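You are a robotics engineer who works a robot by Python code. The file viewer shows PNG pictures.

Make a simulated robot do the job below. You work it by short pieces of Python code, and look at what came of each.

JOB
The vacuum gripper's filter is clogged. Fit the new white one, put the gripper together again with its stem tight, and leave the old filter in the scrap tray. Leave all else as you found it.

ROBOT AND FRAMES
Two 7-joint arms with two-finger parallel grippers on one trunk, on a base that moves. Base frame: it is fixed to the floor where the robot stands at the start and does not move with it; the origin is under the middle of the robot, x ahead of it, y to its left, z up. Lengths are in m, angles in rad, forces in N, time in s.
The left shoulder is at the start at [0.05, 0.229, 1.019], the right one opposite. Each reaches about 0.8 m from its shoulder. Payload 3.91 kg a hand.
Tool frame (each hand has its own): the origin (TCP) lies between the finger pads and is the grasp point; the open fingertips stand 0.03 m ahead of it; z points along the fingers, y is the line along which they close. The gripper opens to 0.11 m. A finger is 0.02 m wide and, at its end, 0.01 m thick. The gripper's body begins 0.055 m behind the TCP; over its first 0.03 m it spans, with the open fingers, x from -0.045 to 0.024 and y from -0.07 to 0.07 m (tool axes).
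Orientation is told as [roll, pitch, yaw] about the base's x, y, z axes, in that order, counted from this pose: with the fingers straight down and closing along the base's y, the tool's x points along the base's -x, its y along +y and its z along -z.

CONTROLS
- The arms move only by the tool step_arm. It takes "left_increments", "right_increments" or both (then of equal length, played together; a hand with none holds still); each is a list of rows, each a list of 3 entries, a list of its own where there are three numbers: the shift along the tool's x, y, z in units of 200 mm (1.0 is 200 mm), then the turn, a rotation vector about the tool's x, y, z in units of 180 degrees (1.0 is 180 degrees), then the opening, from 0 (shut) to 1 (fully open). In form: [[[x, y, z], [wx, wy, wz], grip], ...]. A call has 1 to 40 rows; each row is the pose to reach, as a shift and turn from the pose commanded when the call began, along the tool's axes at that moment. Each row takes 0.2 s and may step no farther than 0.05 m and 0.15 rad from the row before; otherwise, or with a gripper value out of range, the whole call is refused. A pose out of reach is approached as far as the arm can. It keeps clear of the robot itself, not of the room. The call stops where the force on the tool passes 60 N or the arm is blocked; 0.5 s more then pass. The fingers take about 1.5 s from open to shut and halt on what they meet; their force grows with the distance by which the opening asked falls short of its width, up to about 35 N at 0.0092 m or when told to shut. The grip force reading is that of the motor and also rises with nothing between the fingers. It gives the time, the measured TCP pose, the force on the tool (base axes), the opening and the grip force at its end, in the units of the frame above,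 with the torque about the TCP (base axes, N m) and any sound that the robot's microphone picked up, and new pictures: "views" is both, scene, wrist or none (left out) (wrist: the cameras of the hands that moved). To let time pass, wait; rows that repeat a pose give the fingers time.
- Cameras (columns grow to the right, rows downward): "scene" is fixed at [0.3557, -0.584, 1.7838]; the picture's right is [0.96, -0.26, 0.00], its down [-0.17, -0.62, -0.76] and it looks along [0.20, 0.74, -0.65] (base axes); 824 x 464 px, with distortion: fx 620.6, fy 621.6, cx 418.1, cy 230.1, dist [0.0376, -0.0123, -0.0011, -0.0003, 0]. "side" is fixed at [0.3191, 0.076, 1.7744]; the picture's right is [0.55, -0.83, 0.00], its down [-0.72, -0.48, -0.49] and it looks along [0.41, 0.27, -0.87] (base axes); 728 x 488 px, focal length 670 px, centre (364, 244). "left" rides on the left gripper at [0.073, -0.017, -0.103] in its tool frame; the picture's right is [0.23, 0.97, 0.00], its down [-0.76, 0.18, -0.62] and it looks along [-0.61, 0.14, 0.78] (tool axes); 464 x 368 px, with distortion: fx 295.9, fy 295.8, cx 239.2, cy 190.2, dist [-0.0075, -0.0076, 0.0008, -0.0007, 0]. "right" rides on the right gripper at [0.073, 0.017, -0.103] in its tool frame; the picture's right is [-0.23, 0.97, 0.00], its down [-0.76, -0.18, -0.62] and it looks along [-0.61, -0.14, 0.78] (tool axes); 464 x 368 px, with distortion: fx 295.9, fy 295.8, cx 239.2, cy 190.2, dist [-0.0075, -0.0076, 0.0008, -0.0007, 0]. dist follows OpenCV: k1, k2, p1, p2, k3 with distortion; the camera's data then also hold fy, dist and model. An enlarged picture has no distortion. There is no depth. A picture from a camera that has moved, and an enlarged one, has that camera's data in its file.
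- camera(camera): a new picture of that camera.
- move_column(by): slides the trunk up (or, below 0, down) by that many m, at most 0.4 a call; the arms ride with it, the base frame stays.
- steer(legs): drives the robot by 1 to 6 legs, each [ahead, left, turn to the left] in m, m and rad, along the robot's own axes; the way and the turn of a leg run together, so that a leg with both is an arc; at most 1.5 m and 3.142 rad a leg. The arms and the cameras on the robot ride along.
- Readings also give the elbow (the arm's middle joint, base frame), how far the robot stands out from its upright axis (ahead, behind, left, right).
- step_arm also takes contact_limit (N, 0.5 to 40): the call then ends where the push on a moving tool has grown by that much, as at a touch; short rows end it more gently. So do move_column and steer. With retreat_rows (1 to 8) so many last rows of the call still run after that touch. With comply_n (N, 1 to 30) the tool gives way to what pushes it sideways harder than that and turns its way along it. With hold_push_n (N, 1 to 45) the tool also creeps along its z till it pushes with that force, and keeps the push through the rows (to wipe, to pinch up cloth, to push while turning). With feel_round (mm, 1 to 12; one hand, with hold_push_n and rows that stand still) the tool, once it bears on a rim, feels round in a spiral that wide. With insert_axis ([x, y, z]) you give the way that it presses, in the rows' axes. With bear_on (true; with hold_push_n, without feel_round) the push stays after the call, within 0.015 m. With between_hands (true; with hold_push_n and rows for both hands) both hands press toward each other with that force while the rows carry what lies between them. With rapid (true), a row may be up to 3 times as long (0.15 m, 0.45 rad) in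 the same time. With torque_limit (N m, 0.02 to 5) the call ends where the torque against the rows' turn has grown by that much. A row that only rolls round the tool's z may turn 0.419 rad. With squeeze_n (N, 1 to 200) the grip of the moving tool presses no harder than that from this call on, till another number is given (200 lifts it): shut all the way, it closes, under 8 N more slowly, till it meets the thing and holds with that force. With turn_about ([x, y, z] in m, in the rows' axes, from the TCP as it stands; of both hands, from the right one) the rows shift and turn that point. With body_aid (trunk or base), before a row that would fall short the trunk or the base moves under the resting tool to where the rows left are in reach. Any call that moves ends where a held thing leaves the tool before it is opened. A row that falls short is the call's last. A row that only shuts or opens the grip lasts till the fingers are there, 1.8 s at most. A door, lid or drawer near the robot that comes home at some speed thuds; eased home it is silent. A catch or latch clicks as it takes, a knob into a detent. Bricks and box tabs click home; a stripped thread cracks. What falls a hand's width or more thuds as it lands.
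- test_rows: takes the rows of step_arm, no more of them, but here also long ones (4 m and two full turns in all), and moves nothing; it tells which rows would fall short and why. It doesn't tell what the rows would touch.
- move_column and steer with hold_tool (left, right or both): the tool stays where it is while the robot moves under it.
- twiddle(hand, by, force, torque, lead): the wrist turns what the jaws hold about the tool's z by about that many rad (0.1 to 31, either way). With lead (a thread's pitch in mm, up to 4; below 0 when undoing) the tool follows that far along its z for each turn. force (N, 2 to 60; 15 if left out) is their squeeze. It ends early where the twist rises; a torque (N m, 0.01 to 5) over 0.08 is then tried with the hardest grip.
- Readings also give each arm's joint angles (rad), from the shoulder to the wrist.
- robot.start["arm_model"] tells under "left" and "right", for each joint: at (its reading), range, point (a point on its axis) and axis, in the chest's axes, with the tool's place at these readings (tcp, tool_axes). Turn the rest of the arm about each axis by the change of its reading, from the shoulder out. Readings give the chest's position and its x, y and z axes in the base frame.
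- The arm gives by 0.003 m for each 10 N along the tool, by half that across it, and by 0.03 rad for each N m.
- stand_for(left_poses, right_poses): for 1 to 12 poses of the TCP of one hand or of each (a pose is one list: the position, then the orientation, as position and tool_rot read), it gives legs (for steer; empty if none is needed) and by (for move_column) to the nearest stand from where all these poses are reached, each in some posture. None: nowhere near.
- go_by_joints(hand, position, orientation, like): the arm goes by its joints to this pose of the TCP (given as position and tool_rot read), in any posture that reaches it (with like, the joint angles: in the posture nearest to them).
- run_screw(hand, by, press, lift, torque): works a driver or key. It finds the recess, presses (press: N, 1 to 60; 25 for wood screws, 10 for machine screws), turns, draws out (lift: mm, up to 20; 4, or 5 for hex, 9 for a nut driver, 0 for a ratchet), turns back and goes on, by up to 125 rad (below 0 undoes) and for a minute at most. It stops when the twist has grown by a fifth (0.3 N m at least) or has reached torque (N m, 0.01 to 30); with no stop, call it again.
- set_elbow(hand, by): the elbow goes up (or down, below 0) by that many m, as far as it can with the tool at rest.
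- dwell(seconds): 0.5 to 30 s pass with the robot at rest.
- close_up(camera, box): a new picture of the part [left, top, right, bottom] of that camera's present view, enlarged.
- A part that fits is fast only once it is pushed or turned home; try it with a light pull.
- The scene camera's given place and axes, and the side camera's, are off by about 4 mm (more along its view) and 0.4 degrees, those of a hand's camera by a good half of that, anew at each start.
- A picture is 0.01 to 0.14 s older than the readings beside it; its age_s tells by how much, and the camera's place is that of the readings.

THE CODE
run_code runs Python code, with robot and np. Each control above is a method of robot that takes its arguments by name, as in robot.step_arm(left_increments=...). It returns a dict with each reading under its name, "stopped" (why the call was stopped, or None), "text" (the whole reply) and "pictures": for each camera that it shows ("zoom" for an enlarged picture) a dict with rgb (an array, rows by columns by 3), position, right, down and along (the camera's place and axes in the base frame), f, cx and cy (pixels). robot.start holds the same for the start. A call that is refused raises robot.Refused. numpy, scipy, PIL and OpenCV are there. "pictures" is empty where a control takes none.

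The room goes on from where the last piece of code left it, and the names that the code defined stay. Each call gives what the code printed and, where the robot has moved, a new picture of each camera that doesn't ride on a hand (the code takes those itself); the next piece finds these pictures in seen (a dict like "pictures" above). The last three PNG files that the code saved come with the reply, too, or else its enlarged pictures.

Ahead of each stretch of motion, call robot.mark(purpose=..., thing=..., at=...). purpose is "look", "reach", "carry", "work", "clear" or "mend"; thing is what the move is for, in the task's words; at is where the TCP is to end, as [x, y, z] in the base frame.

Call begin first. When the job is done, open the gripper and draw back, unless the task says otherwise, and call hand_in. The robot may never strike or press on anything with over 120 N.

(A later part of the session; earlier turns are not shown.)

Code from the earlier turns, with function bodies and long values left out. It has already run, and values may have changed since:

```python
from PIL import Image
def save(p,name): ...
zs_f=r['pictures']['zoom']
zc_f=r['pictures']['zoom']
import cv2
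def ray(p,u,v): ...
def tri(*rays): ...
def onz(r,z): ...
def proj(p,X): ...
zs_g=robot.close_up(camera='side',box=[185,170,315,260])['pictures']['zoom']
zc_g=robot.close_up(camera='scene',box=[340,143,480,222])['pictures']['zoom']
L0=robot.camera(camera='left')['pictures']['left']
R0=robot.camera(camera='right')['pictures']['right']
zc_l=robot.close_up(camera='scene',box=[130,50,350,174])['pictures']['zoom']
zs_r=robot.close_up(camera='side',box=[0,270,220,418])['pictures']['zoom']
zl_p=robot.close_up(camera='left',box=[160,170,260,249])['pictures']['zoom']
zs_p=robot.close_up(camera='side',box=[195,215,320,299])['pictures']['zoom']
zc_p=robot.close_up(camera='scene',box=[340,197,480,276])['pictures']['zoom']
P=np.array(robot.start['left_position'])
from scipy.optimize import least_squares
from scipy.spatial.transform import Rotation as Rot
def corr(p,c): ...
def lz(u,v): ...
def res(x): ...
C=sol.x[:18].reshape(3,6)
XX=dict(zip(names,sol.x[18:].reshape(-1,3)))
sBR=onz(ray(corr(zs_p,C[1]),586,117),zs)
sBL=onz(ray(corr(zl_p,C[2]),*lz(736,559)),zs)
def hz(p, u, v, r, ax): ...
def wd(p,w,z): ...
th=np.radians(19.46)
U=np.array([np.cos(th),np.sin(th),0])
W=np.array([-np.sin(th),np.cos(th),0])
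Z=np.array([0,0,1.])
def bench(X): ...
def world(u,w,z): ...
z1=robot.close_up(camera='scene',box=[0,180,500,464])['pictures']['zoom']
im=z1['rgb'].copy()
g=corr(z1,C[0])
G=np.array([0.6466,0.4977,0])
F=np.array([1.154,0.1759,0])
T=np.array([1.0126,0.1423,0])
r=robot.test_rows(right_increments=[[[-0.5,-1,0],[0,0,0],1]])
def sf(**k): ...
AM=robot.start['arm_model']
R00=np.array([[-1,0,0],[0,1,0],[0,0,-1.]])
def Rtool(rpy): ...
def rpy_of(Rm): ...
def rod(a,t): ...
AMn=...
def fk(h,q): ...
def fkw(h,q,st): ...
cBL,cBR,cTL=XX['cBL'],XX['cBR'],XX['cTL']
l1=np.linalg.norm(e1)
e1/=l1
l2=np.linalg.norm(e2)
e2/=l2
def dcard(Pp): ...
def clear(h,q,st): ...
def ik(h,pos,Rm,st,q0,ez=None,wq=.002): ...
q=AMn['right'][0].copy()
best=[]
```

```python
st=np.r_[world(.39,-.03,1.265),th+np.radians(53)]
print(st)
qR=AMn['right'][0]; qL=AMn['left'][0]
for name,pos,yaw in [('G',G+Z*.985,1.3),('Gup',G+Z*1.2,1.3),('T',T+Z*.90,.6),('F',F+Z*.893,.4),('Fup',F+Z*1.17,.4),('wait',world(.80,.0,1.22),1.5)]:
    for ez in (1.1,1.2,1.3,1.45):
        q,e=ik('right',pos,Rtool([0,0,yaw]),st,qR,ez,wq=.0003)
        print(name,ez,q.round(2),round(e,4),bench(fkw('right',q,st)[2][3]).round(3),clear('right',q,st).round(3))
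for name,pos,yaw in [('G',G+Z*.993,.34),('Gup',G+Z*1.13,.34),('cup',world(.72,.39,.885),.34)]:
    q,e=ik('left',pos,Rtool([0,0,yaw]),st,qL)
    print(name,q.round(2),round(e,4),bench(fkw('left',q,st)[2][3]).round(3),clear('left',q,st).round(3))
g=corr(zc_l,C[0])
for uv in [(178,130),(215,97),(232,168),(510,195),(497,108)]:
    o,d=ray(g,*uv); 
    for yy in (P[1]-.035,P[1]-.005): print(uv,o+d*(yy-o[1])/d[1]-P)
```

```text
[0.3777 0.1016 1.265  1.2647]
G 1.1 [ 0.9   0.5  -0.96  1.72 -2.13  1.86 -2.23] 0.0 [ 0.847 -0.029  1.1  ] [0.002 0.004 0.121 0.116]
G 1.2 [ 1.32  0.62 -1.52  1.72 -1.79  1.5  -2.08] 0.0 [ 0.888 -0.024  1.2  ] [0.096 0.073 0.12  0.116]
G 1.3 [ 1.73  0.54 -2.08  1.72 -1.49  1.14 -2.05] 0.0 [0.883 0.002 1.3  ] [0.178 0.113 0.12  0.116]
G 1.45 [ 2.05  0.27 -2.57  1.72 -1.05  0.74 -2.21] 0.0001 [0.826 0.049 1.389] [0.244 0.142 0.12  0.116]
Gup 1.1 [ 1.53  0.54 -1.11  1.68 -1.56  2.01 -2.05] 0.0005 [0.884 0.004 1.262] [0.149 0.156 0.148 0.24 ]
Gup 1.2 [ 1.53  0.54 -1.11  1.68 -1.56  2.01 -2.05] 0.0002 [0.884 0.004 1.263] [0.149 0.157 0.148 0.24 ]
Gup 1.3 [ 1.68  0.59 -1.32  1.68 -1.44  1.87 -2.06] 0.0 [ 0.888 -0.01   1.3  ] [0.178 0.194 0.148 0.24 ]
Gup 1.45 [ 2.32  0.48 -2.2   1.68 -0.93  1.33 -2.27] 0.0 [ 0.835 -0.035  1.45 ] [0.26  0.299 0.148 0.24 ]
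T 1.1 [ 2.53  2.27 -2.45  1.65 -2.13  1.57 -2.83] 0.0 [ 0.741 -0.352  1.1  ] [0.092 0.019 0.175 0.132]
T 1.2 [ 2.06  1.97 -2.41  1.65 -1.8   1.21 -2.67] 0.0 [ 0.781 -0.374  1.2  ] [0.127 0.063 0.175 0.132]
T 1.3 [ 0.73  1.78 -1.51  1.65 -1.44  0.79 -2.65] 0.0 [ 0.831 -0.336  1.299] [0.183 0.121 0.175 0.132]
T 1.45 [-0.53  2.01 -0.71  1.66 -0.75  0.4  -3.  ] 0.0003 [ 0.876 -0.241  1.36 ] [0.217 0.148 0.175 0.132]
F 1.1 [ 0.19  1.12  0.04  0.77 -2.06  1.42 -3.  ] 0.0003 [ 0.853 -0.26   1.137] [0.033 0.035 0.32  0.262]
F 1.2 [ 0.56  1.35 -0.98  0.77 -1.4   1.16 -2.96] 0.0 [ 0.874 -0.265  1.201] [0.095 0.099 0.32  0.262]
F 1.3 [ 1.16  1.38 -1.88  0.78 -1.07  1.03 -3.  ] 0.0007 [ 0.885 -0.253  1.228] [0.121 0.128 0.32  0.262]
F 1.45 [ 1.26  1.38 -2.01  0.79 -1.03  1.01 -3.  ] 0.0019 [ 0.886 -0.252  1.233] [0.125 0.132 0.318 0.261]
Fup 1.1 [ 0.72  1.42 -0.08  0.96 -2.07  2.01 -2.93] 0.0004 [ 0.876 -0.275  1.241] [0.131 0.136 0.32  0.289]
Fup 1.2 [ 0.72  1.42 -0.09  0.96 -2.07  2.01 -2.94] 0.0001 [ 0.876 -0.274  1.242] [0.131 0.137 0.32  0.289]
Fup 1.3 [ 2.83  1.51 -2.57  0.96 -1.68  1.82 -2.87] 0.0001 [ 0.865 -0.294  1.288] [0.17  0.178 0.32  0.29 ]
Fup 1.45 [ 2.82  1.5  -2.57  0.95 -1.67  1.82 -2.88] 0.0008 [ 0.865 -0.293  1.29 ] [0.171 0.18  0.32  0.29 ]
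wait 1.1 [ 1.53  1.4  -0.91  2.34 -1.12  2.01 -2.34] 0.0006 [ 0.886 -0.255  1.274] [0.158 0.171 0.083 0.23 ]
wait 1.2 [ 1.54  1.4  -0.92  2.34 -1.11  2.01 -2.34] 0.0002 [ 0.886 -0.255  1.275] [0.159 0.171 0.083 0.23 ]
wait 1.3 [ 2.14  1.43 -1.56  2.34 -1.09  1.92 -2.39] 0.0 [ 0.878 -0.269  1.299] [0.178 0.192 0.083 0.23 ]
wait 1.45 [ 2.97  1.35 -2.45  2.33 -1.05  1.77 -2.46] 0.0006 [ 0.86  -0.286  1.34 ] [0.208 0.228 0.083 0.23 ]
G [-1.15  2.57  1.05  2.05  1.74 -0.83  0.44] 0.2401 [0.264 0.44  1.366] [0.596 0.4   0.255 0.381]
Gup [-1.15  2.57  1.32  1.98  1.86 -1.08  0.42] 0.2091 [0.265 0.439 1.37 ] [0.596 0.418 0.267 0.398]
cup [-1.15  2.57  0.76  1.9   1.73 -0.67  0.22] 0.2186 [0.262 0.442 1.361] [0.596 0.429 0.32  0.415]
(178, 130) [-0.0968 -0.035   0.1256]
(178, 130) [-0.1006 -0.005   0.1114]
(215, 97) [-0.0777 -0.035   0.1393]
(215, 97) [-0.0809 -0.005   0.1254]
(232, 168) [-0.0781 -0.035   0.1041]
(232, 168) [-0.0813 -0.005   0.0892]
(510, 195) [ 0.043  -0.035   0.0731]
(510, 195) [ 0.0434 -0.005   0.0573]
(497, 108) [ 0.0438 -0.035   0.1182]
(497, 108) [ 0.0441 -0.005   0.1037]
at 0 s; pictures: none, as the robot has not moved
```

```python
st=np.r_[world(.403,-.045,1.265),th+np.radians(42)]
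print(st)
Rc=rod(Z,st[3])
def sim(h,q,st,wps,n=25,verbose=True):
    out=[]
    for name,pos,yaw in wps:
        p0,R0_,_=fkw(h,q,st); R1=Rtool([0,0,yaw]); rv=Rot.from_matrix(R1@R0_.T).as_rotvec(); mc=np.ones(4); me=0
        for s in np.linspace(0,1,n+1)[1:]:
            q,e=ik(h,p0+(pos-p0)*s,Rot.from_rotvec(rv*s).as_matrix()@R0_,st,q); mc=np.minimum(mc,clear(h,q,st)); me=max(me,e)
        if verbose: print(name,q.round(2),round(me,4),bench(fkw(h,q,st)[2][3]).round(3),mc.round(3))
        out.append(q)
    return out
wait=world(.77,-.03,1.22)
print('robot frame',Rc.T@(wait-st[:3]),Rc.T@(G+Z*1.13-st[:3]))
o=sim('right',qR,st,[('wait',wait,1.2),('Gup',G+Z*1.17,.8),('G',G+Z*.985,.8),('Gup',G+Z*1.2,.8),('Tup',T+Z*1.2,-.3),('T',T+Z*.9,-.3),('T2',T+Z*.95,-.3),('F2',F+Z*.95,-.3),('F',F+Z*.893,-.3),('Fup',world(1.05,-.15,1.2),-.2),('Gup',G+Z*1.2,.8),('G',G+Z*.985,.8)],n=12)
o=sim('left',qL,st,[('Gup',G+Z*1.13,.5),('G',G+Z*.995,.5),('cup',world(.72,.39,.885),.5)],n=20)
def rows_between(p0,R0_,poses):
    return [[list(map(float,R0_.T@(p-p0)/.2)),list(map(float,Rot.from_matrix(R0_.T@Rm).as_rotvec()/np.pi)),float(g)] for p,Rm,g in poses]
tgt=Rc.T@(G+Z*1.13-st[:3])+Z*1.019
print(robot.test_rows(left_increments=rows_between(P,R00,[(tgt,Rtool([0,0,.5-st[3]]),1)]),right_increments=rows_between(np.array(robot.start['right_position']),R00,[(Rc.T@(wait-st[:3])+Z*1.019,Rtool([0,0,1.2-st[3]]),1)]))['text'])
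```

```text
[0.395  0.0918 1.265  1.0727]
robot frame [ 0.2828 -0.2344 -0.045 ] [ 0.4768 -0.0271 -0.135 ]
wait [ 1.63  1.1  -1.02  2.34 -1.1   1.97 -1.92] 0.0 [ 0.888 -0.277  1.285] [0.167 0.182 0.099 0.25 ]
Gup [ 1.63  0.26 -1.34  1.46 -1.54  1.82 -1.67] 0.0 [ 0.861 -0.025  1.286] [0.165 0.174 0.08  0.228]
G [ 1.33  0.28 -1.53  1.46 -1.79  1.52 -1.69] 0.0 [ 0.858 -0.035  1.195] [0.084 0.073 0.12  0.151]
Gup [ 1.68  0.25 -1.32  1.42 -1.51  1.86 -1.67] 0.0 [ 0.857 -0.022  1.302] [0.093 0.086 0.121 0.158]
Tup [ 1.61  1.59 -1.21  1.72 -1.51  1.97 -1.62] 0.0 [ 0.811 -0.403  1.273] [0.161 0.172 0.057 0.196]
T [ 1.17  1.51 -1.72  1.64 -1.64  1.02 -1.62] 0.0 [ 0.825 -0.388  1.247] [0.156 0.102 0.174 0.118]
T2 [ 1.24  1.59 -1.65  1.72 -1.63  1.17 -1.62] 0.0 [ 0.811 -0.403  1.259] [0.157 0.103 0.174 0.13 ]
F2 [ 1.27  1.21 -1.6   0.88 -1.46  1.27 -2.11] 0.0 [ 0.874 -0.31   1.227] [0.119 0.122 0.186 0.141]
F [ 1.14  1.11 -1.6   0.74 -1.38  1.16 -2.18] 0.0 [ 0.878 -0.287  1.2  ] [0.096 0.101 0.319 0.269]
Fup [ 1.73  1.37 -1.36  1.5  -1.57  1.94 -1.74] 0.0 [ 0.854 -0.35   1.282] [0.109 0.114 0.227 0.213]
Gup [ 1.73  0.26 -1.39  1.42 -1.45  1.81 -1.68] 0.0 [ 0.857 -0.026  1.316] [0.167 0.18  0.06  0.196]
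G [ 1.39  0.28 -1.61  1.46 -1.74  1.47 -1.68] 0.0 [ 0.86  -0.033  1.209] [0.099 0.08  0.12  0.151]
Gup [-1.15  2.57  1.28  1.88  1.87 -1.2   0.66] 0.1259 [0.37  0.439 1.37 ] [0.553 0.345 0.211 0.32 ]
G [-1.15  2.57  0.98  1.97  1.76 -0.89  0.68] 0.1591 [0.369 0.441 1.364] [0.553 0.32  0.201 0.301]
cup [-1.15  2.57  0.63  1.82  1.8  -0.66  0.42] 0.1424 [0.366 0.444 1.359] [0.553 0.321 0.205 0.302]
left hand would fall short: row 1 (row 1: joint 1, 2 at its end (1 is at the shoulder); short by 0.168 m and 0.157 rad; another posture of the arm reaches the last pose; with body_aid the robot looks for a place from which the rows are in reach)
at 0 s; pictures: scene, side
```

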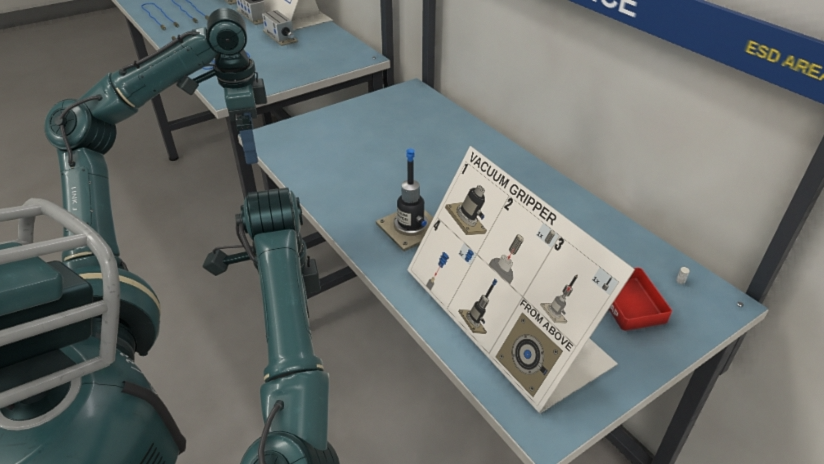

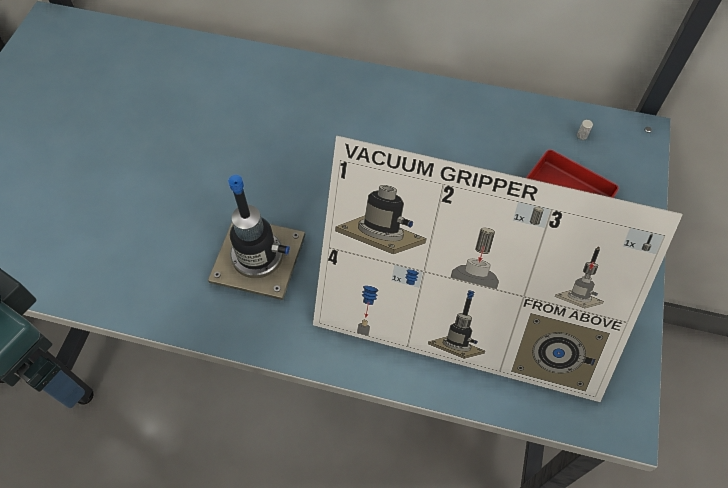

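```python
def show(r,hands=('left','right')):
    print('t',r.get('time_s'),'stopped:',r['stopped'])
    for h in hands:
        if h+'_position' in r:
            print(' ',h,'p',r[h+'_position'],'rot',r[h+'_tool_rot'],'F',r[h+'_ft_force'],'T',r[h+'_ft_torque'],'w',r[h+'_width'],'gf',r[h+'_grip_force'])
            print('     q',r[h+'_joint angles'],'elbow(bench)',bench(r[h+'_elbow']))
    known=('left_','right_','time_s','trunk travel','stands out','chest axes')
    print('  '+' | '.join(l for l in r['text'].split('\n') if not l.startswith(known)))
robot.mark(purpose='reach',thing='vacuum gripper',at=[G[0],G[1],1.125])
r=robot.move_column(by=0.246); show(r)
t=st[3]; v=(t/2)/np.sin(t/2)*(rod(Z,-t/2)@np.r_[st[:2],0])
print(v,t)
r=robot.steer(legs=[[float(v[0]),float(v[1]),float(t)]]); show(r); print(r['text'])
last=r
```

```text
t 3.4 stopped: None
  left p [0.325, 0.477, 1.4151] rot [0.001, 0.001, 0.0] F [0.2, 0.8, 0.2] T [0.0, -0.02, -0.01] w 0.11 gf 0.0
     q [0.051, 2.255, 0.314, 1.344, 2.224, -2.009, 0.017] elbow(bench) [0.21   0.417  1.4701]
  right p [0.35, 0.043, 1.3559] rot [0.002, 0.0, 0.0] F [-0.2, 1.0, 0.0] T [0.01, -0.03, 0.03] w 0.1101 gf 0.2
     q [2.037, 0.047, -1.192, 1.401, -1.136, 2.005, -1.599] elbow(bench) [ 0.2295 -0.3208  1.4132]
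  robot x, y, heading: [-0.002, 0.0031, -0.003] | chest position: [-0.0002, 0.0007, 1.2651]
[ 0.4056 -0.129   0.    ] 1.072679358275715
t 10.9 stopped: stopped in leg 1: the robot was blocked (the scanner: something stands in the base's way); the commanded pose is now the measured one
  left p [0.1273, 0.6052, 1.4164] rot [0.001, 0.0, 1.058] F [-0.3, -0.6, 0.3] T [-0.01, -0.02, -0.01] w 0.11 gf 0.0
     q [0.049, 2.258, 0.316, 1.337, 2.225, -2.011, 0.014] elbow(bench) [0.1327 0.3423 1.4686]
  right p [0.5183, 0.4138, 1.3574] rot [0.0, 0.0, 1.059] F [0.3, 0.4, -0.3] T [-0.01, -0.03, 0.03] w 0.1101 gf 0.0
     q [2.04, 0.045, -1.19, 1.395, -1.134, 2.009, -1.6] elbow(bench) [ 0.7848 -0.0012  1.4116]
  robot x, y, heading: [0.3873, 0.0873, 1.063] | chest position: [0.3848, 0.0877, 1.2637] | stops so far: 1 | stopped in leg 1: the robot was blocked (the scanner: something stands in the base's way); the commanded pose is now the measured one
time_s: 10.9
left_position: [0.1273, 0.6052, 1.4164]
left_tool_rot: [0.001, 0.0, 1.058]
left_ft_force: [-0.3, -0.6, 0.3]
left_ft_torque: [-0.01, -0.02, -0.01]
left_width: 0.11
left_grip_force: 0.0
left_joint angles: [0.049, 2.258, 0.316, 1.337, 2.225, -2.011, 0.014]
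left_elbow: [0.0111, 0.367, 1.4686]
right_position: [0.5183, 0.4138, 1.3574]
right_tool_rot: [0.0, 0.0, 1.059]
right_ft_force: [0.3, 0.4, -0.3]
right_ft_torque: [-0.01, -0.03, 0.03]
right_width: 0.1101
right_grip_force: 0.0
right_joint angles: [2.04, 0.045, -1.19, 1.395, -1.134, 2.009, -1.6]
right_elbow: [0.7404, 0.2603, 1.4116]
trunk travel left (down, up): [-0.485, 0.018]
robot x, y, heading: [0.3873, 0.0873, 1.063]
stands out: [0.4, 0.295, 0.547, 0.295]
chest position: [0.3848, 0.0877, 1.2637]
chest axes: [[0.4896, 0.872, 0.0], [-0.872, 0.4896, 0.0], [0.0, 0.0, 1.0]]
stops so far: 1
stopped in leg 1: the robot was blocked (the scanner: something stands in the base's way); the commanded pose is now the measured one
at 11 s; pictures: scene, side
```

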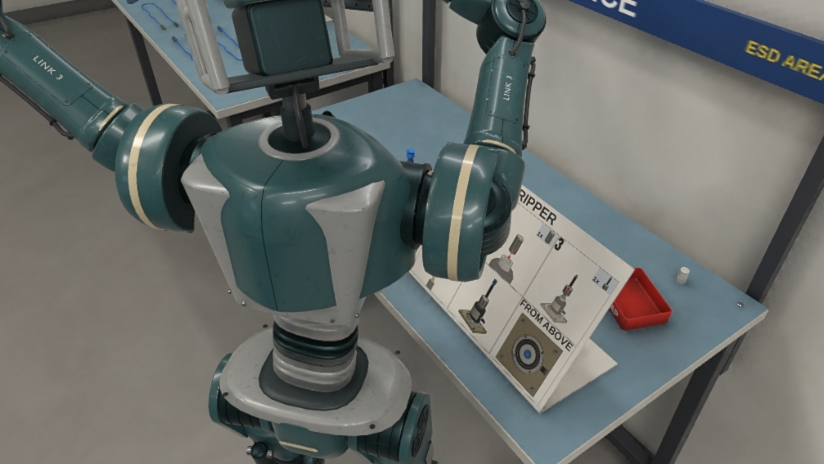

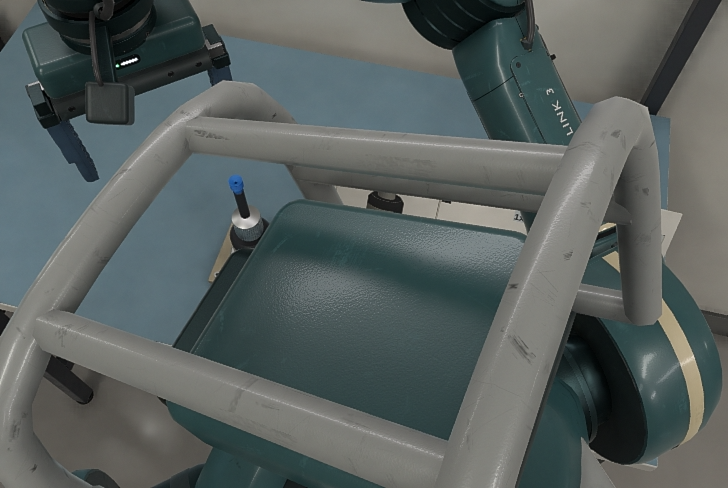

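```python
st=np.array([.385,.0877,1.264,1.059])
wait=world(.76,-.02,1.21)
wps=[('wait',wait,1.5),('Gup',G+Z*1.17,1.1),('G',G+Z*.985,1.1),('Gup',G+Z*1.2,1.1),('Tup',T+Z*1.2,0),('T',T+Z*.9,0),('T2',T+Z*.95,0),('F2',F+Z*.95,0),('F',F+Z*.893,0),('Fup',world(1.05,-.15,1.2),0),('Gup',G+Z*1.2,1.1),('G',G+Z*.985,1.1)]
o=sim('right',qR,st,wps,n=12)
pr=np.array(last['right_position']); Rr=Rtool(last['right_tool_rot'])
print(robot.test_rows(right_increments=rows_between(pr,Rr,[(p,Rtool([0,0,y]),.5) for n,p,y in wps]))['text'])
for q0 in ([1.5,.2,1.4,1.4,1.6,-1.7,0],[1.5,.2,-1.4,1.4,1.6,-1.7,0]):
    q,e=ik('left',G+Z*1.125,Rtool([0,0,.34]),st,np.array(q0)); print(q,e,bench(fkw('left',q,st)[2][3]))
    if e<.001:
        qLup=q
        sim('left',q,st,[('G',G+Z*.995,.34),('cup',world(.72,.39,.885),.34),('park',world(.66,.47,1.1),.34)],n=8); break
def handcam(h,pos,Rm):
    p0=L0 if h=='left' else R0; ps=np.array(robot.start[h+'_position']); Rs=Rtool(robot.start[h+'_tool_rot']); M=Rm@Rs.T
    q=dict(p0); q['position']=pos+M@(p0['position']-ps)
    for k in('right','down','along'): q[k]=M@p0[k]
    return q
for y in (1.2,1.5,1.8,2.1):
    c=handcam('right',wait,Rtool([0,0,y])); print(y,[proj(c,G+Z*z).round() for z in (.94,.97,1.05)])
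```

```text
wait [ 1.57  1.04 -1.    2.33 -1.16  1.98 -2.21] 0.0 [ 0.881 -0.265  1.274] [0.158 0.169 0.099 0.238]
Gup [ 1.6   0.25 -1.3   1.42 -1.58  1.85 -2.01] 0.0 [ 0.848 -0.027  1.279] [0.157 0.165 0.081 0.219]
G [ 1.31  0.27 -1.49  1.42 -1.82  1.55 -2.04] 0.0 [ 0.844 -0.039  1.187] [0.074 0.071 0.12  0.131]
Gup [ 1.65  0.23 -1.28  1.38 -1.55  1.89 -2.02] 0.0 [ 0.844 -0.023  1.295] [0.083 0.081 0.121 0.138]
Tup [ 1.55  1.54 -1.15  1.66 -1.53  1.97 -1.95] 0.0 [ 0.806 -0.398  1.272] [0.157 0.164 0.057 0.196]
T [ 1.1   1.47 -1.62  1.59 -1.63  1.05 -1.95] 0.0 [ 0.816 -0.386  1.24 ] [0.152 0.095 0.174 0.103]
T2 [ 1.17  1.54 -1.56  1.67 -1.62  1.19 -1.95] 0.0 [ 0.805 -0.4    1.253] [0.154 0.096 0.174 0.116]
F2 [ 1.24  1.13 -1.5   0.77 -1.5   1.31 -2.46] 0.0 [ 0.867 -0.297  1.216] [0.108 0.11  0.186 0.127]
F [ 1.12  1.02 -1.49  0.59 -1.44  1.21 -2.55] 0.0 [ 0.87  -0.27   1.188] [0.082 0.085 0.319 0.255]
Fup [ 1.68  1.31 -1.3   1.43 -1.6   1.95 -1.97] 0.0 [ 0.848 -0.343  1.28 ] [0.097 0.099 0.227 0.202]
Gup [ 1.7   0.24 -1.35  1.38 -1.49  1.84 -2.02] 0.0 [ 0.845 -0.027  1.308] [0.165 0.173 0.06  0.196]
G [ 1.36  0.27 -1.56  1.42 -1.76  1.5  -2.03] 0.0 [ 0.847 -0.037  1.201] [0.088 0.078 0.121 0.131]
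every row is in reach
[ 1.3152  0.0085 -1.0201  1.3112  1.1456 -2.0071  0.4156] 3.9094198228467544e-05 [0.5161 0.3483 1.1957]
G [ 1.11  0.05 -1.15  1.29  1.01 -1.78  0.36] 0.0 [0.493 0.343 1.133] [0.373 0.154 0.12  0.158]
cup [ 0.98  0.3  -1.17  1.16  0.98 -1.52  0.04] 0.0 [0.421 0.384 1.103] [0.383 0.166 0.137 0.169]
park [ 1.26  0.56 -0.98  1.4   1.22 -1.92 -0.02] 0.0 [0.377 0.446 1.192] [0.451 0.286 0.265 0.282]
1.2 [array([380., 165.]), array([388., 176.]), array([413., 215.])]
1.5 [array([332., 193.]), array([337., 205.]), array([353., 245.])]
1.8 [array([284., 209.]), array([287., 221.]), array([294., 262.])]
2.1 [array([236., 213.]), array([236., 226.]), array([236., 266.])]
at 11 s; pictures: scene, side
```

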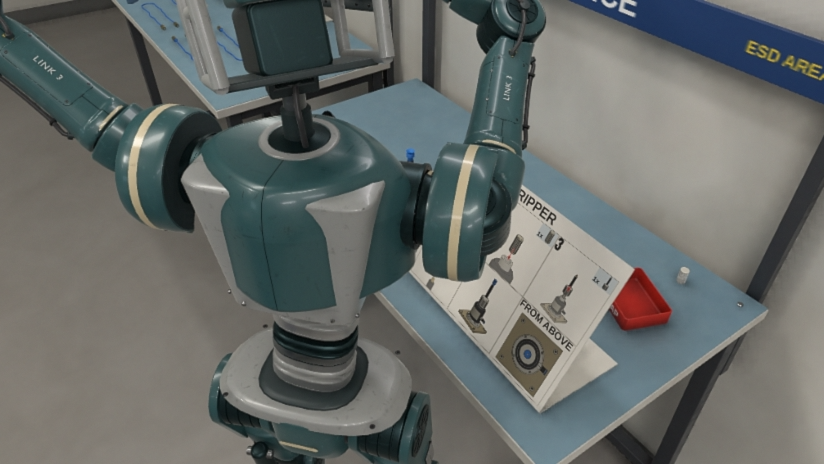

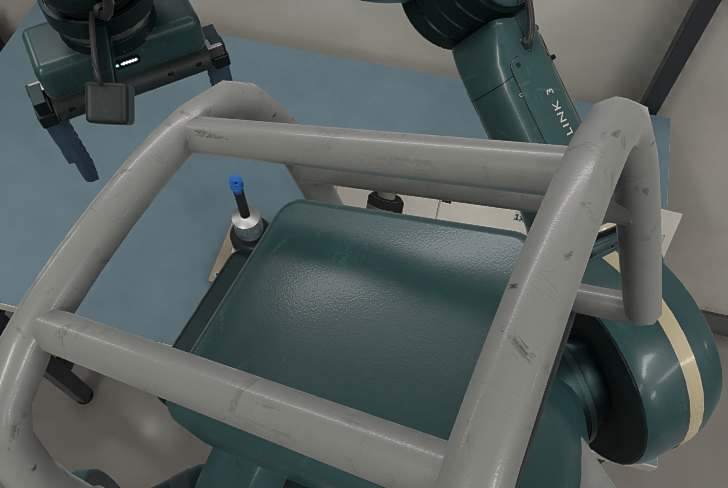

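```python
from scipy.spatial.transform import Slerp
cmd={}; grip={'left':1.,'right':1.}
def meas(h,r=None):
    r=r or last; return np.array(r[h+'_position']),Rtool(r[h+'_tool_rot'])
def sync(h): cmd[h]=meas(h)
sync('left');sync('right')
def dense(h,wps,blend=0.04):
    # wps: (pos, R or yaw, opening); corners rounded
    Ps=[cmd[h][0]]+[np.array(w[0],float) for w in wps]
    Rs=[cmd[h][1]]+[Rtool([0,0,w[1]]) if np.isscalar(w[1]) else w[1] for w in wps]
    gs=[grip[h]]+[w[2] for w in wps]
    s=[0]
    for i in range(1,len(Ps)):
        s.append(s[-1]+max(np.linalg.norm(Ps[i]-Ps[i-1]),Rot.from_matrix(Rs[i]@Rs[i-1].T).magnitude()/3,1e-4))
    s=np.array(s); Ps=np.array(Ps); sl=Slerp(s,Rot.from_matrix(Rs))
    def at(a):
        x=a*s[-1]; b=min(blend,x,s[-1]-x); xs=np.clip(x+np.linspace(-b,b,21),0,s[-1])
        return np.array([np.interp(xs,s,Ps[:,k]).mean() for k in range(3)]),sl(xs).mean().as_matrix(),float(np.interp(x,s,gs))
    return at,s[-1]
def prof(n):
    t=(np.arange(n)+.5)/n; v=np.minimum(1,np.minimum(t,1-t)/.25+.12); c=np.cumsum(v); return c/c[-1]
def plan(left=None,right=None,step=.04,nmin=2,blend=.04):
    ds={h:dense(h,w,blend) for h,w in(('left',left),('right',right)) if w}
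    Lm=max(d[1] for d in ds.values()); n=nmin
    while np.diff(np.r_[0,prof(n)]).max()*Lm>step and n<40: n+=1
    return {h:[d[0](a) for a in prof(n)] for h,d in ds.items()}
def play(poses,**kw):
    global last
    r=robot.step_arm(**{h+'_increments':rows_between(*cmd[h],p) for h,p in poses.items()},**kw); last=r
    for h,p in poses.items():
        grip[h]=p[-1][2]
        if r['stopped'] or 'hold_push_n' in kw or 'comply_n' in kw: sync(h)
        else: cmd[h]=(p[-1][0],p[-1][1])
    show(r,list(poses))
    for h in poses: print('   meas-cmd',h,(meas(h)[0]-cmd[h][0])*1000)
    return r
def move(left=None,right=None,step=.04,nmin=2,blend=.04,**kw): return play(plan(left,right,step,nmin,blend),**kw)
def setgrip(h,g,hold=0,**kw): return play({h:[(*cmd[h],g)]*(1+hold)},**kw)
def zoom(cam,X,half=40,full=None):
    p=full or robot.camera(camera=cam)['pictures'][cam]
    H,Wd=p['rgb'].shape[:2]; u,v=proj(p,X); hv=half*H/Wd
    u=np.clip(u,half,Wd-half); v=np.clip(v,hv,H-hv)
    return robot.close_up(camera=cam,box=[int(u-half),int(v-hv),int(u+half),int(v+hv)])['pictures']['zoom']
def big(p,k=2,circles=(),pts=()):
    im=cv2.resize(p['rgb'],None,fx=k,fy=k,interpolation=cv2.INTER_CUBIC)
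    for c,rr in circles:
        for a in np.linspace(0,6.283,37):
            x=(proj(p,np.array(c)+[rr*np.cos(a),rr*np.sin(a),0])+.5)*k-.5; cv2.circle(im,(int(round(x[0])),int(round(x[1]))),1,(255,40,40),-1)
    for c in pts:
        x=(proj(p,c)+.5)*k-.5; cv2.drawMarker(im,(int(round(x[0])),int(round(x[1]))),(255,255,0),cv2.MARKER_CROSS,10,1)
    return im
def sv(im,n): Image.fromarray(im).save(n)
wait=world(.76,-.02,1.22)
robot.mark(purpose='clear',thing='room for the left hand at the vacuum gripper',at=list(map(float,wait)))
move(right=[(wait,1.65,1.)])
tg=G+Z*1.118
robot.mark(purpose='reach',thing='suction cup',at=[G[0],G[1],1.074])
try:
    last=robot.go_by_joints(hand='left',position=list(map(float,tg)),orientation=[0,0,.34],like=[1.42,.03,-1.2,1.31,1.27,-1.88,.4]); show(last); sync('left')
except robot.Refused as e: print('refused',e)
L1=robot.camera(camera='left')['pictures']['left']; R1=robot.camera(camera='right')['pictures']['right']
sv(np.hstack([big(L1,1.5),big(R1,1.5)]),'a.png')
circ=[(G+Z*1.0616,.009),(G+Z*.973,.02),(G+Z*.938,.02)]
zl1=zoom('left',G+Z*1.05,40,L1); zr1=zoom('right',G+Z*1.0,55,R1)
sv(big(zl1,2,circ),'b.png'); sv(big(zr1,2,circ),'c.png')
```

```text
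t 13.4 stopped: None
  right p [0.7256, 0.2355, 1.2201] rot [0.003, 0.003, 1.652] F [0.1, -0.7, -0.3] T [0.0, -0.01, 0.02] w 0.1101 gf 0.2
     q [1.932, 1.096, -1.381, 2.304, -1.091, 1.826, -2.447] elbow(bench) [ 0.8691 -0.2914  1.3259]
  right joints allow a turn about the tool's z of: [5.585, -0.524] | robot x, y, heading: [0.3873, 0.0873, 1.063] | chest position: [0.3847, 0.0877, 1.2642] | stops so far: 1
   meas-cmd right [2.3526 1.1645 0.1   ]
t 18.1 stopped: None
  left p [0.6466, 0.4971, 1.1174] rot [-0.001, 0.006, 0.34] F [-0.2, 0.0, 0.3] T [0.02, 0.0, -0.03] w 0.11 gf 0.2
     q [1.435, 0.072, -1.227, 1.307, 1.349, -1.857, 0.463] elbow(bench) [0.5089 0.3647 1.2288]
  right p [0.7256, 0.2358, 1.22] rot [0.001, 0.002, 1.651] F [-0.2, 0.1, 0.4] T [0.0, 0.03, 0.01] w 0.1101 gf 0.1
     q [1.965, 1.096, -1.414, 2.3, -1.082, 1.815, -2.454] elbow(bench) [ 0.8666 -0.2884  1.3281]
  robot x, y, heading: [0.3873, 0.0873, 1.063] | chest position: [0.385, 0.0883, 1.2647] | stops so far: 1
at 18 s; pictures: scene, side, a.png, b.png, c.png
```

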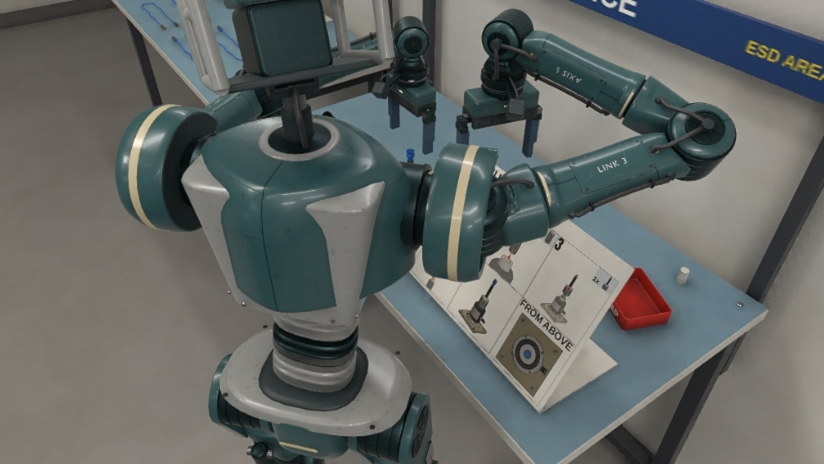

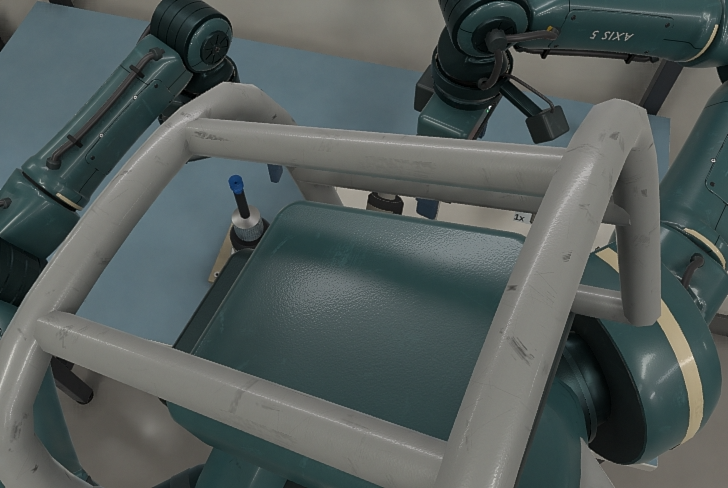

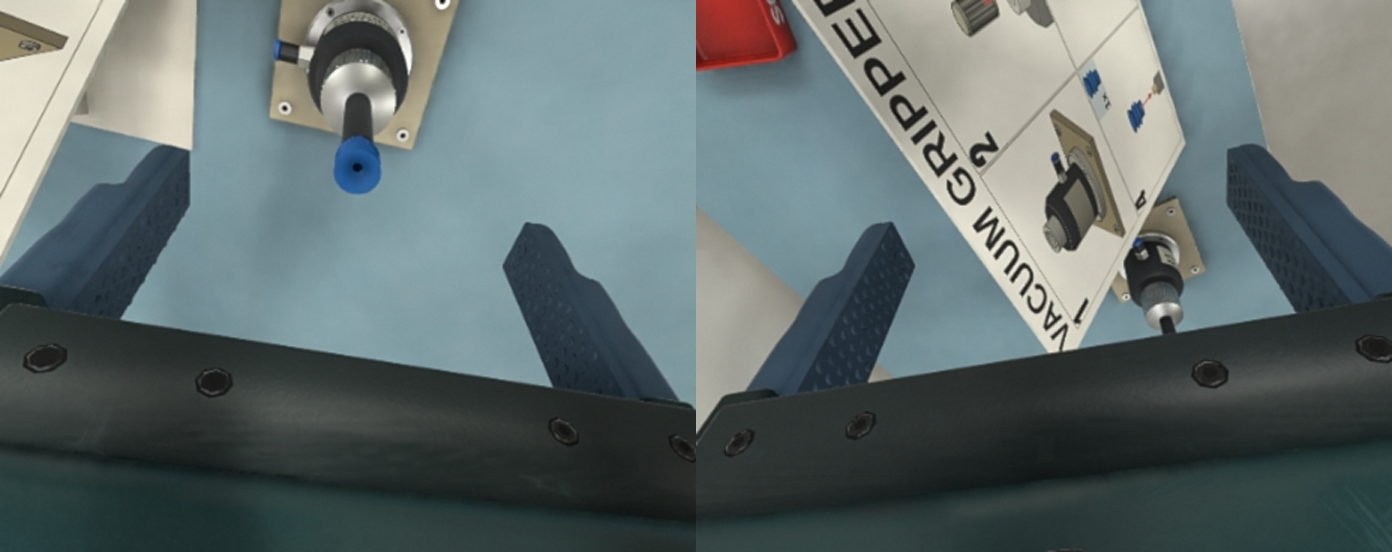

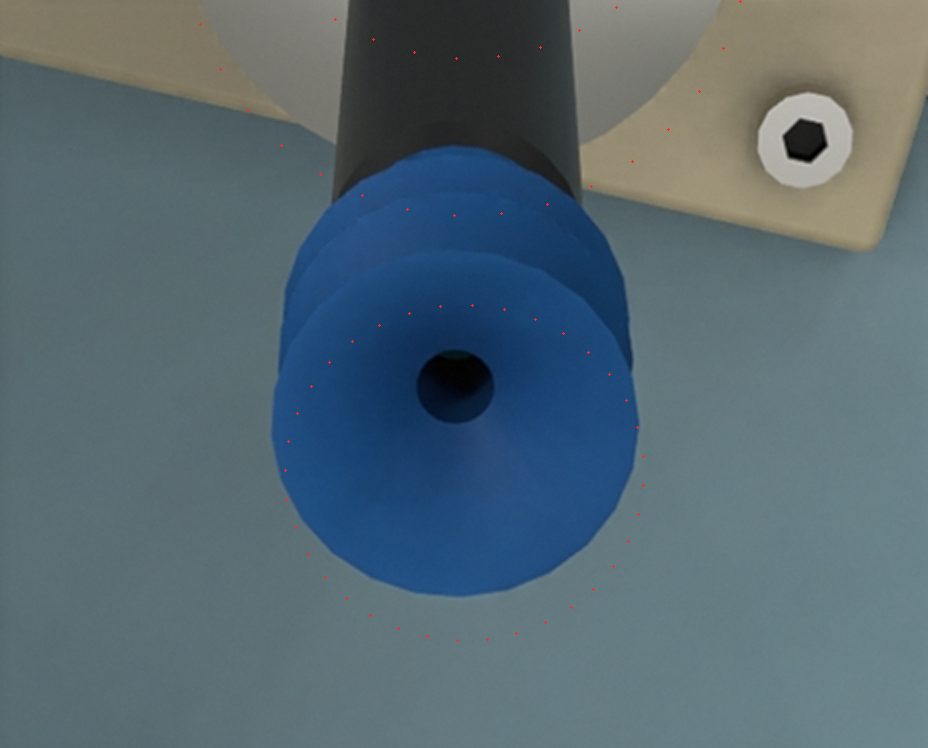

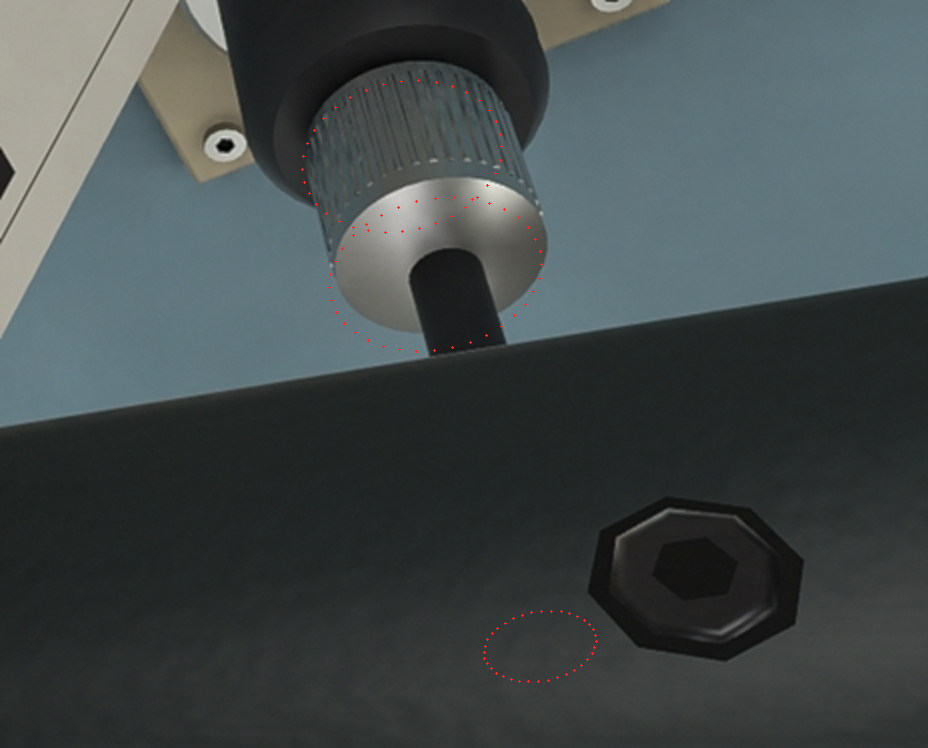

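```python
def tool_cam(p,h,r=None):
    pos,Rm=meas(h,r); q=dict(p); q['position']=Rm.T@(p['position']-pos)
    for k in('right','down','along'): q[k]=Rm.T@p[k]
    return q
r1=last
for h,p in(('left',L1),('right',R1)):
    tc=tool_cam(p,h); print(h,[tc[k] for k in('position','right','down','along')])
for h,p in(('left',L0),('right',R0)):
    tc=tool_cam(p,h,robot.start); print(h,[tc[k] for k in('position','right','down','along')])
ims={};ZF={}
for h,p in(('left',L1),('right',R1)):
    pos,Rm=meas(h); row=[]
    for s in(-1,1):
        z=zoom(h,pos+Rm@[0,s*.058,.018],45,p); ZF[h,s]=z
        row.append(big(z,1.5,pts=[pos+Rm@[x,s*.055,zz] for x in(-.01,.01) for zz in(.03,.015,0)])[:550])
    ims[h]=np.hstack(row)
sv(ims['left'],'a.png'); sv(ims['right'],'b.png')
zl1b=robot.close_up(camera='left',box=[160,0,320,127])['pictures']['zoom']; zr1b=robot.close_up(camera='right',box=[255,125,365,212])['pictures']['zoom']
print(zl1b['rgb'].shape,zr1b['rgb'].shape)
scr=[XX['sFL'],XX['sFR'],sBL,sBR]
a=big(zl1b,1.5,pts=scr);b=big(zr1b,1.5,pts=scr); n=min(len(a),len(b)); sv(np.hstack([a[:n],b[:n]]),'c.png')
```

```text
left [array([ 0.0726, -0.016 , -0.1044]), array([0.2263, 0.974 , 0.0014]), array([-0.7614,  0.1778, -0.6234]), array([-0.6075,  0.14  ,  0.7819])]
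right [array([ 0.0752,  0.0175, -0.1018]), array([-0.2264,  0.9741, -0.0009]), array([-0.7618, -0.1775, -0.6229]), array([-0.6068, -0.1403,  0.7823])]
left [array([ 0.0736, -0.0162, -0.1044]), array([ 0.2268,  0.9739, -0.    ]), array([-0.7615,  0.1772, -0.6234]), array([-0.6072,  0.1414,  0.7819])]
right [array([ 0.0704,  0.0169, -0.1004]), array([-0.2267,  0.974 ,  0.0001]), array([-0.7608, -0.1771, -0.6244]), array([-0.608 , -0.1418,  0.7812])]
(374, 464, 3) (374, 464, 3)
at 18 s; pictures: a.png, b.png, c.png
```

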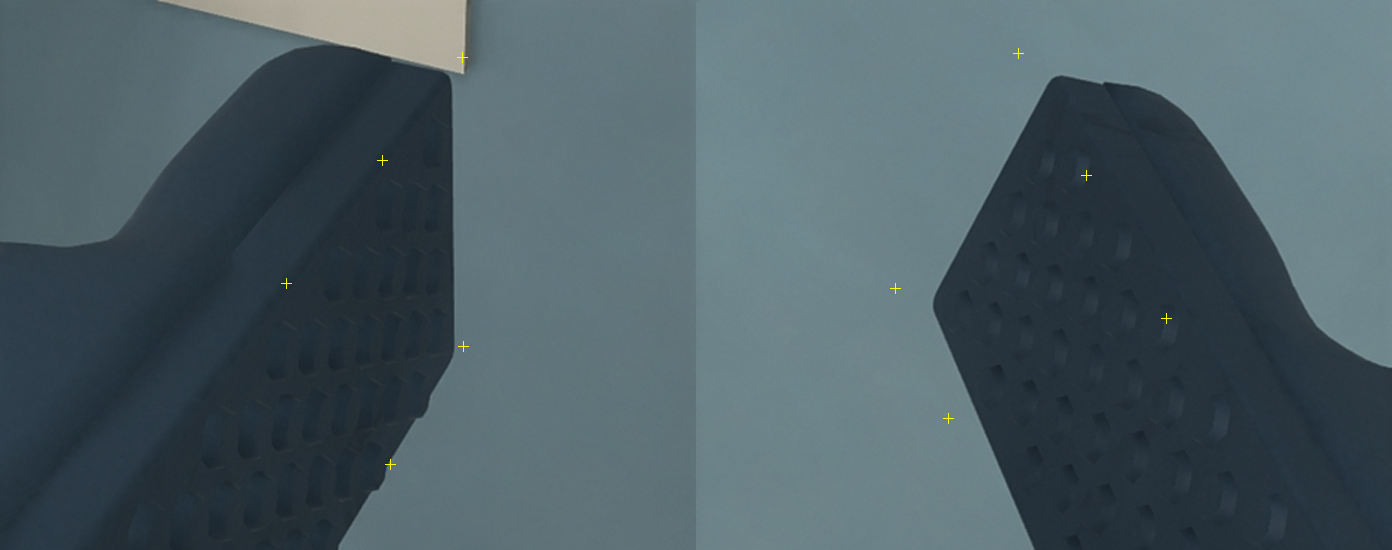

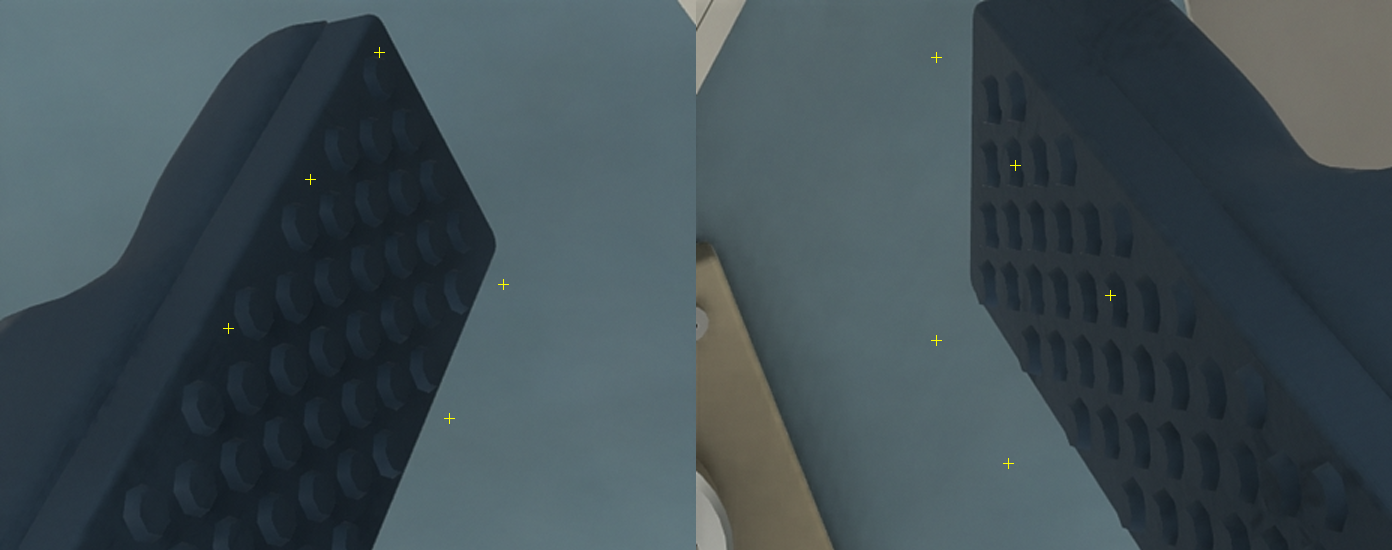

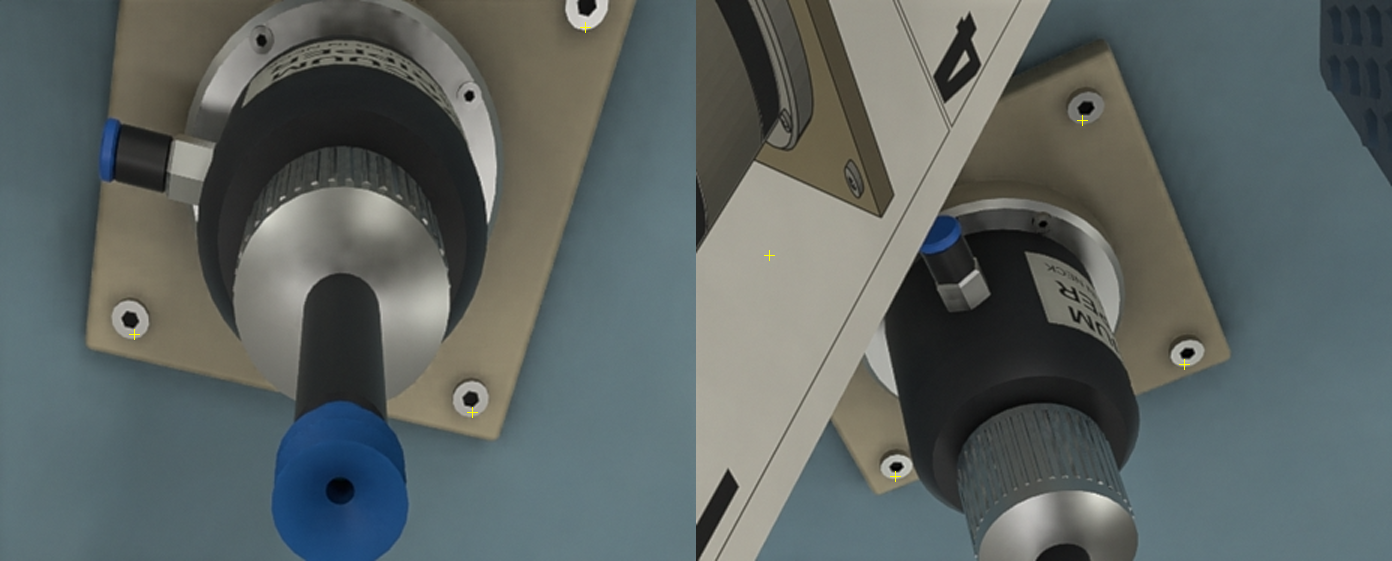

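```python
def axesM(p): return np.array([p['right'],p['down'],p['along']]).T
def orth(M): u,_,vt=np.linalg.svd(M); return u@vt
NOM={'left':(np.array([.073,-.0168,-.1033]),orth(np.array([[.2266,.974,0],[-.7612,.1772,-.6237],[-.6075,.1413,.7817]]).T)),
     'right':(np.array([.073,.0168,-.103]),orth(np.array([[-.2266,.974,0],[-.7612,-.1772,-.6237],[-.6075,-.1413,.7817]]).T))}
HC={'left':np.zeros(6),'right':np.zeros(6)}
def recam(z,full,h,pose=None,c=None):
    # picture z (zoom or full) re-posed by the calibrated mount; pose None = tool frame
    c=HC[h] if c is None else c
    M=Rot.from_rotvec(c[3:]).as_matrix()@NOM[h][1]@orth(axesM(full)).T@orth(axesM(z)); t=NOM[h][0]+c[:3]
    if pose is not None: t=pose[0]+pose[1]@t; M=pose[1]@M
    q=dict(z); q['position']=t; q['right'],q['down'],q['along']=M.T; return q
def un(u,v,k): return np.array([(u+.5)/k-.5,(v+.5)/k-.5])
FO={'left':{-1:[(452,72),(454,357)],1:[(359,73),(235,305)]},'right':{-1:[(376,13),(498,245)],1:[(278,2),(274,283)]}}
FULL={'left':L1,'right':R1}
poses={'L0':(np.array([.3257,.4768,1.1699]),Rtool([.0005,0,0])),'L1':(np.array([.6466,.4974,1.1177]),Rtool([-.0005,.004,.34])),'R1':(np.array([.7256,.2356,1.22]),Rtool([.002,.002,1.651]))}
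hobs=[('L0','left',zl_p,L0,'sFL',lz(679.5,222)),('L0','left',zl_p,L0,'sFR',lz(192,264)),('L0','left',zl_p,L0,'sBL',lz(736,559)),
 ('L1','left',zl1b,L1,'sFL',un(586,7,1.5)),('L1','left',zl1b,L1,'sBL',un(470.5,399,1.5)),('L1','left',zl1b,L1,'sBR',un(130,320,1.5)),('L1','left',zl1,L1,'cup',un(455.5,423.5,2)),('L1','left',zl1b,L1,'nut',un(341.5,296,1.5)),
 ('R1','right',zr1b,R1,'sFR',un(1086-696,108,1.5)),('R1','right',zr1b,R1,'sFL',un(1187.5-696,353.5,1.5)),('R1','right',zr1b,R1,'sBL',un(896-696,467,1.5)),('R1','right',zr1,R1,'nut',un(441,255,2))]
fobs=[(0,zc_p,'sFL',(249,136.5)),(0,zc_p,'sFR',(383.5,266)),(0,zc_g,'cup',(413.5,45.5)),(0,zc_g,'nut',(414.5,243)),(1,zs_p,'sFL',(129,345)),(1,zs_p,'sFR',(477,426)),(1,zs_p,'sBR',(586,117)),(1,zs_g,'cup',(284.5,57.5)),(1,zs_g,'nut',(342,253)),
 (0,zc_f,'filt',(459,114)),(1,zs_f,'filt',(352.5,105.5)),(0,zc_l,'ftip',(455,420)),(1,zs_r,'ftip',(258,431))]
def unpack(x):
    c=x[:12].reshape(2,6); hc={'left':x[12:18],'right':x[18:24]}; dp=dict(zip(poses,x[24:42].reshape(3,6))); gx,gy,zs_,zn,zc,a,yaw,dl,dz=x[42:51]
    Rz=rod(Z,yaw); o=np.array([gx,gy,0])
    X={'sFL':o+Rz@[-a,a,zs_],'sFR':o+Rz@[-a,-a,zs_],'sBL':o+Rz@[a,a,zs_],'sBR':o+Rz@[a,-a,zs_],'cup':o+Z*zc,'nut':o+Z*zn,'filt':x[51:54],'ftip':poses['L0'][0]+[0,-.063,-.029]}
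    return c,hc,dp,X,dl,dz
def res2(x):
    c,hc,dp,X,dl,dz=unpack(x); r=[]
    for k,p,n,uv in fobs: r+=list((proj(corr(p,c[k]),X[n])-uv)/(4 if n=='ftip' else 1))
    for k,h,z,full,n,uv in hobs:
        ps=(poses[k][0]+dp[k][:3],Rot.from_rotvec(dp[k][3:]).as_matrix()@poses[k][1]); r+=list((proj(recam(z,full,h,ps,hc[h]),X[n])-uv)/.7)
    for h in FO:
        for s in(-1,1):
            for xx,uv in zip((.01,-.01),FO[h][s]): r+=list((proj(recam(ZF[h,s],FULL[h],h,None,hc[h]),[xx,s*(.055+dl),.03+dz])-un(*uv,1.5))/1.5)
        r+=list(hc[h][:3]/.0023)+list(hc[h][3:]/.004)
    for k in(0,1): r+=list(c[k,:3]/.005)+list(c[k,3:]/.007)
    for k in dp: r+=list(dp[k][:3]/.0007)+list(dp[k][3:]/.002)
    return np.array(r+[(dl-.001)/.001,dz/.0003])
s2=least_squares(res2,np.r_[np.zeros(42),G[0],G[1],.8606,.973,1.0616,.048,th,.001,0,XX['filt']],x_scale=.001)
C2,hc,dp,X2,dl,dz=unpack(s2.x); print(s2.cost,C2,hc,dp,dl,dz,sep='\n')
for n in X2: print(n,X2[n])
cov=np.linalg.inv(s2.jac.T@s2.jac); print(np.sqrt(np.diag(cov))[42:])
print(robot.camera(camera='left').keys())
```

```text
31.301059276149573
[[ 0.0028  0.0029  0.0003  0.0016 -0.0036 -0.0067]
 [ 0.0041  0.0037  0.0042 -0.0016  0.0044 -0.0002]]
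{'left': array([ 0.0005, -0.0004, -0.0006,  0.0007, -0.0014,  0.0017]), 'right': array([ 0.0005, -0.0013, -0.0018, -0.005 ,  0.0014, -0.0004])}
{'L0': array([ 0.0002, -0.0002,  0.0002,  0.    , -0.0015, -0.001 ]), 'L1': array([ 0.0009,  0.0004,  0.0001, -0.0005,  0.0008,  0.0007]), 'R1': array([-0.0006, -0.0001, -0.0003, -0.0008,  0.0009,  0.0012])}
0.0017416202569274087
3.258367476354519e-05
sFL [0.5829 0.5239 0.8638]
sFR [0.6148 0.4333 0.8638]
sBL [0.6735 0.5558 0.8638]
sBR [0.7054 0.4652 0.8638]
cup [0.6442 0.4945 1.064 ]
nut [0.6442 0.4945 0.9743]
filt [1.1492 0.1738 0.8834]
ftip [0.3257 0.4138 1.1409]
[0.0006 0.0006 0.0013 0.0011 0.001  0.0001 0.0019 0.0003 0.0003 0.003
 0.0018 0.0032]
dict_keys(['stopped', 'text', 'taken', 'pictures'])
at 18 s; pictures: none, as the robot has not moved
```

```python
HC=hc; C=np.vstack([C2,np.zeros(6)]); G=np.array([.6442,.4945,0]); F=np.array([1.1495,.174,0])
cmd['left']=(np.array([.6471,.4976,1.1178]),Rtool([0,.003,.34]))
robot.mark(purpose='reach',thing='suction cup',at=[G[0],G[1],1.076])
move(left=[(G+Z*1.076,.34,.3)],nmin=5)
def hz_(h,Xt,half=40):
    full=robot.camera(camera=h)['pictures'][h]; tc=recam(full,full,h)
    z=zoom(h,Xt,half,tc); return recam(z,full,h),z,full
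def tcirc(p,k,items,pts=()):
    return big(p,k,circles=items,pts=pts)
zt_,z,full=hz_('left',[0,0,.02],45)
w=last['left_width']/2+.0017
sv(big(zt_,2,[([0,0,.012],.009)],[[x,s*w,.03] for x in(-.01,.01) for s in(-1,1)]),'a.png')
sv(zoom('side',G+Z*1.04,60)['rgb'],'b.png'); sv(zoom('scene',G+Z*1.06,68)['rgb'],'c.png')
```

```text
t 19.4 stopped: None
  left p [0.6451, 0.494, 1.0757] rot [-0.003, -0.003, 0.339] F [0.5, 0.1, -0.1] T [0.02, -0.01, 0.01] w 0.0335 gf 0.1
     q [1.382, 0.103, -1.3, 1.351, 1.332, -1.765, 0.48] elbow(bench) [0.5009 0.3692 1.2116]
  left joints allow a turn about the tool's z of: [3.491, -2.618] | robot x, y, heading: [0.3873, 0.0873, 1.063] | chest position: [0.3851, 0.089, 1.265] | stops so far: 1
   meas-cmd left [ 0.9 -0.5 -0.3]
at 19 s; pictures: scene, side, a.png, b.png, c.png
```

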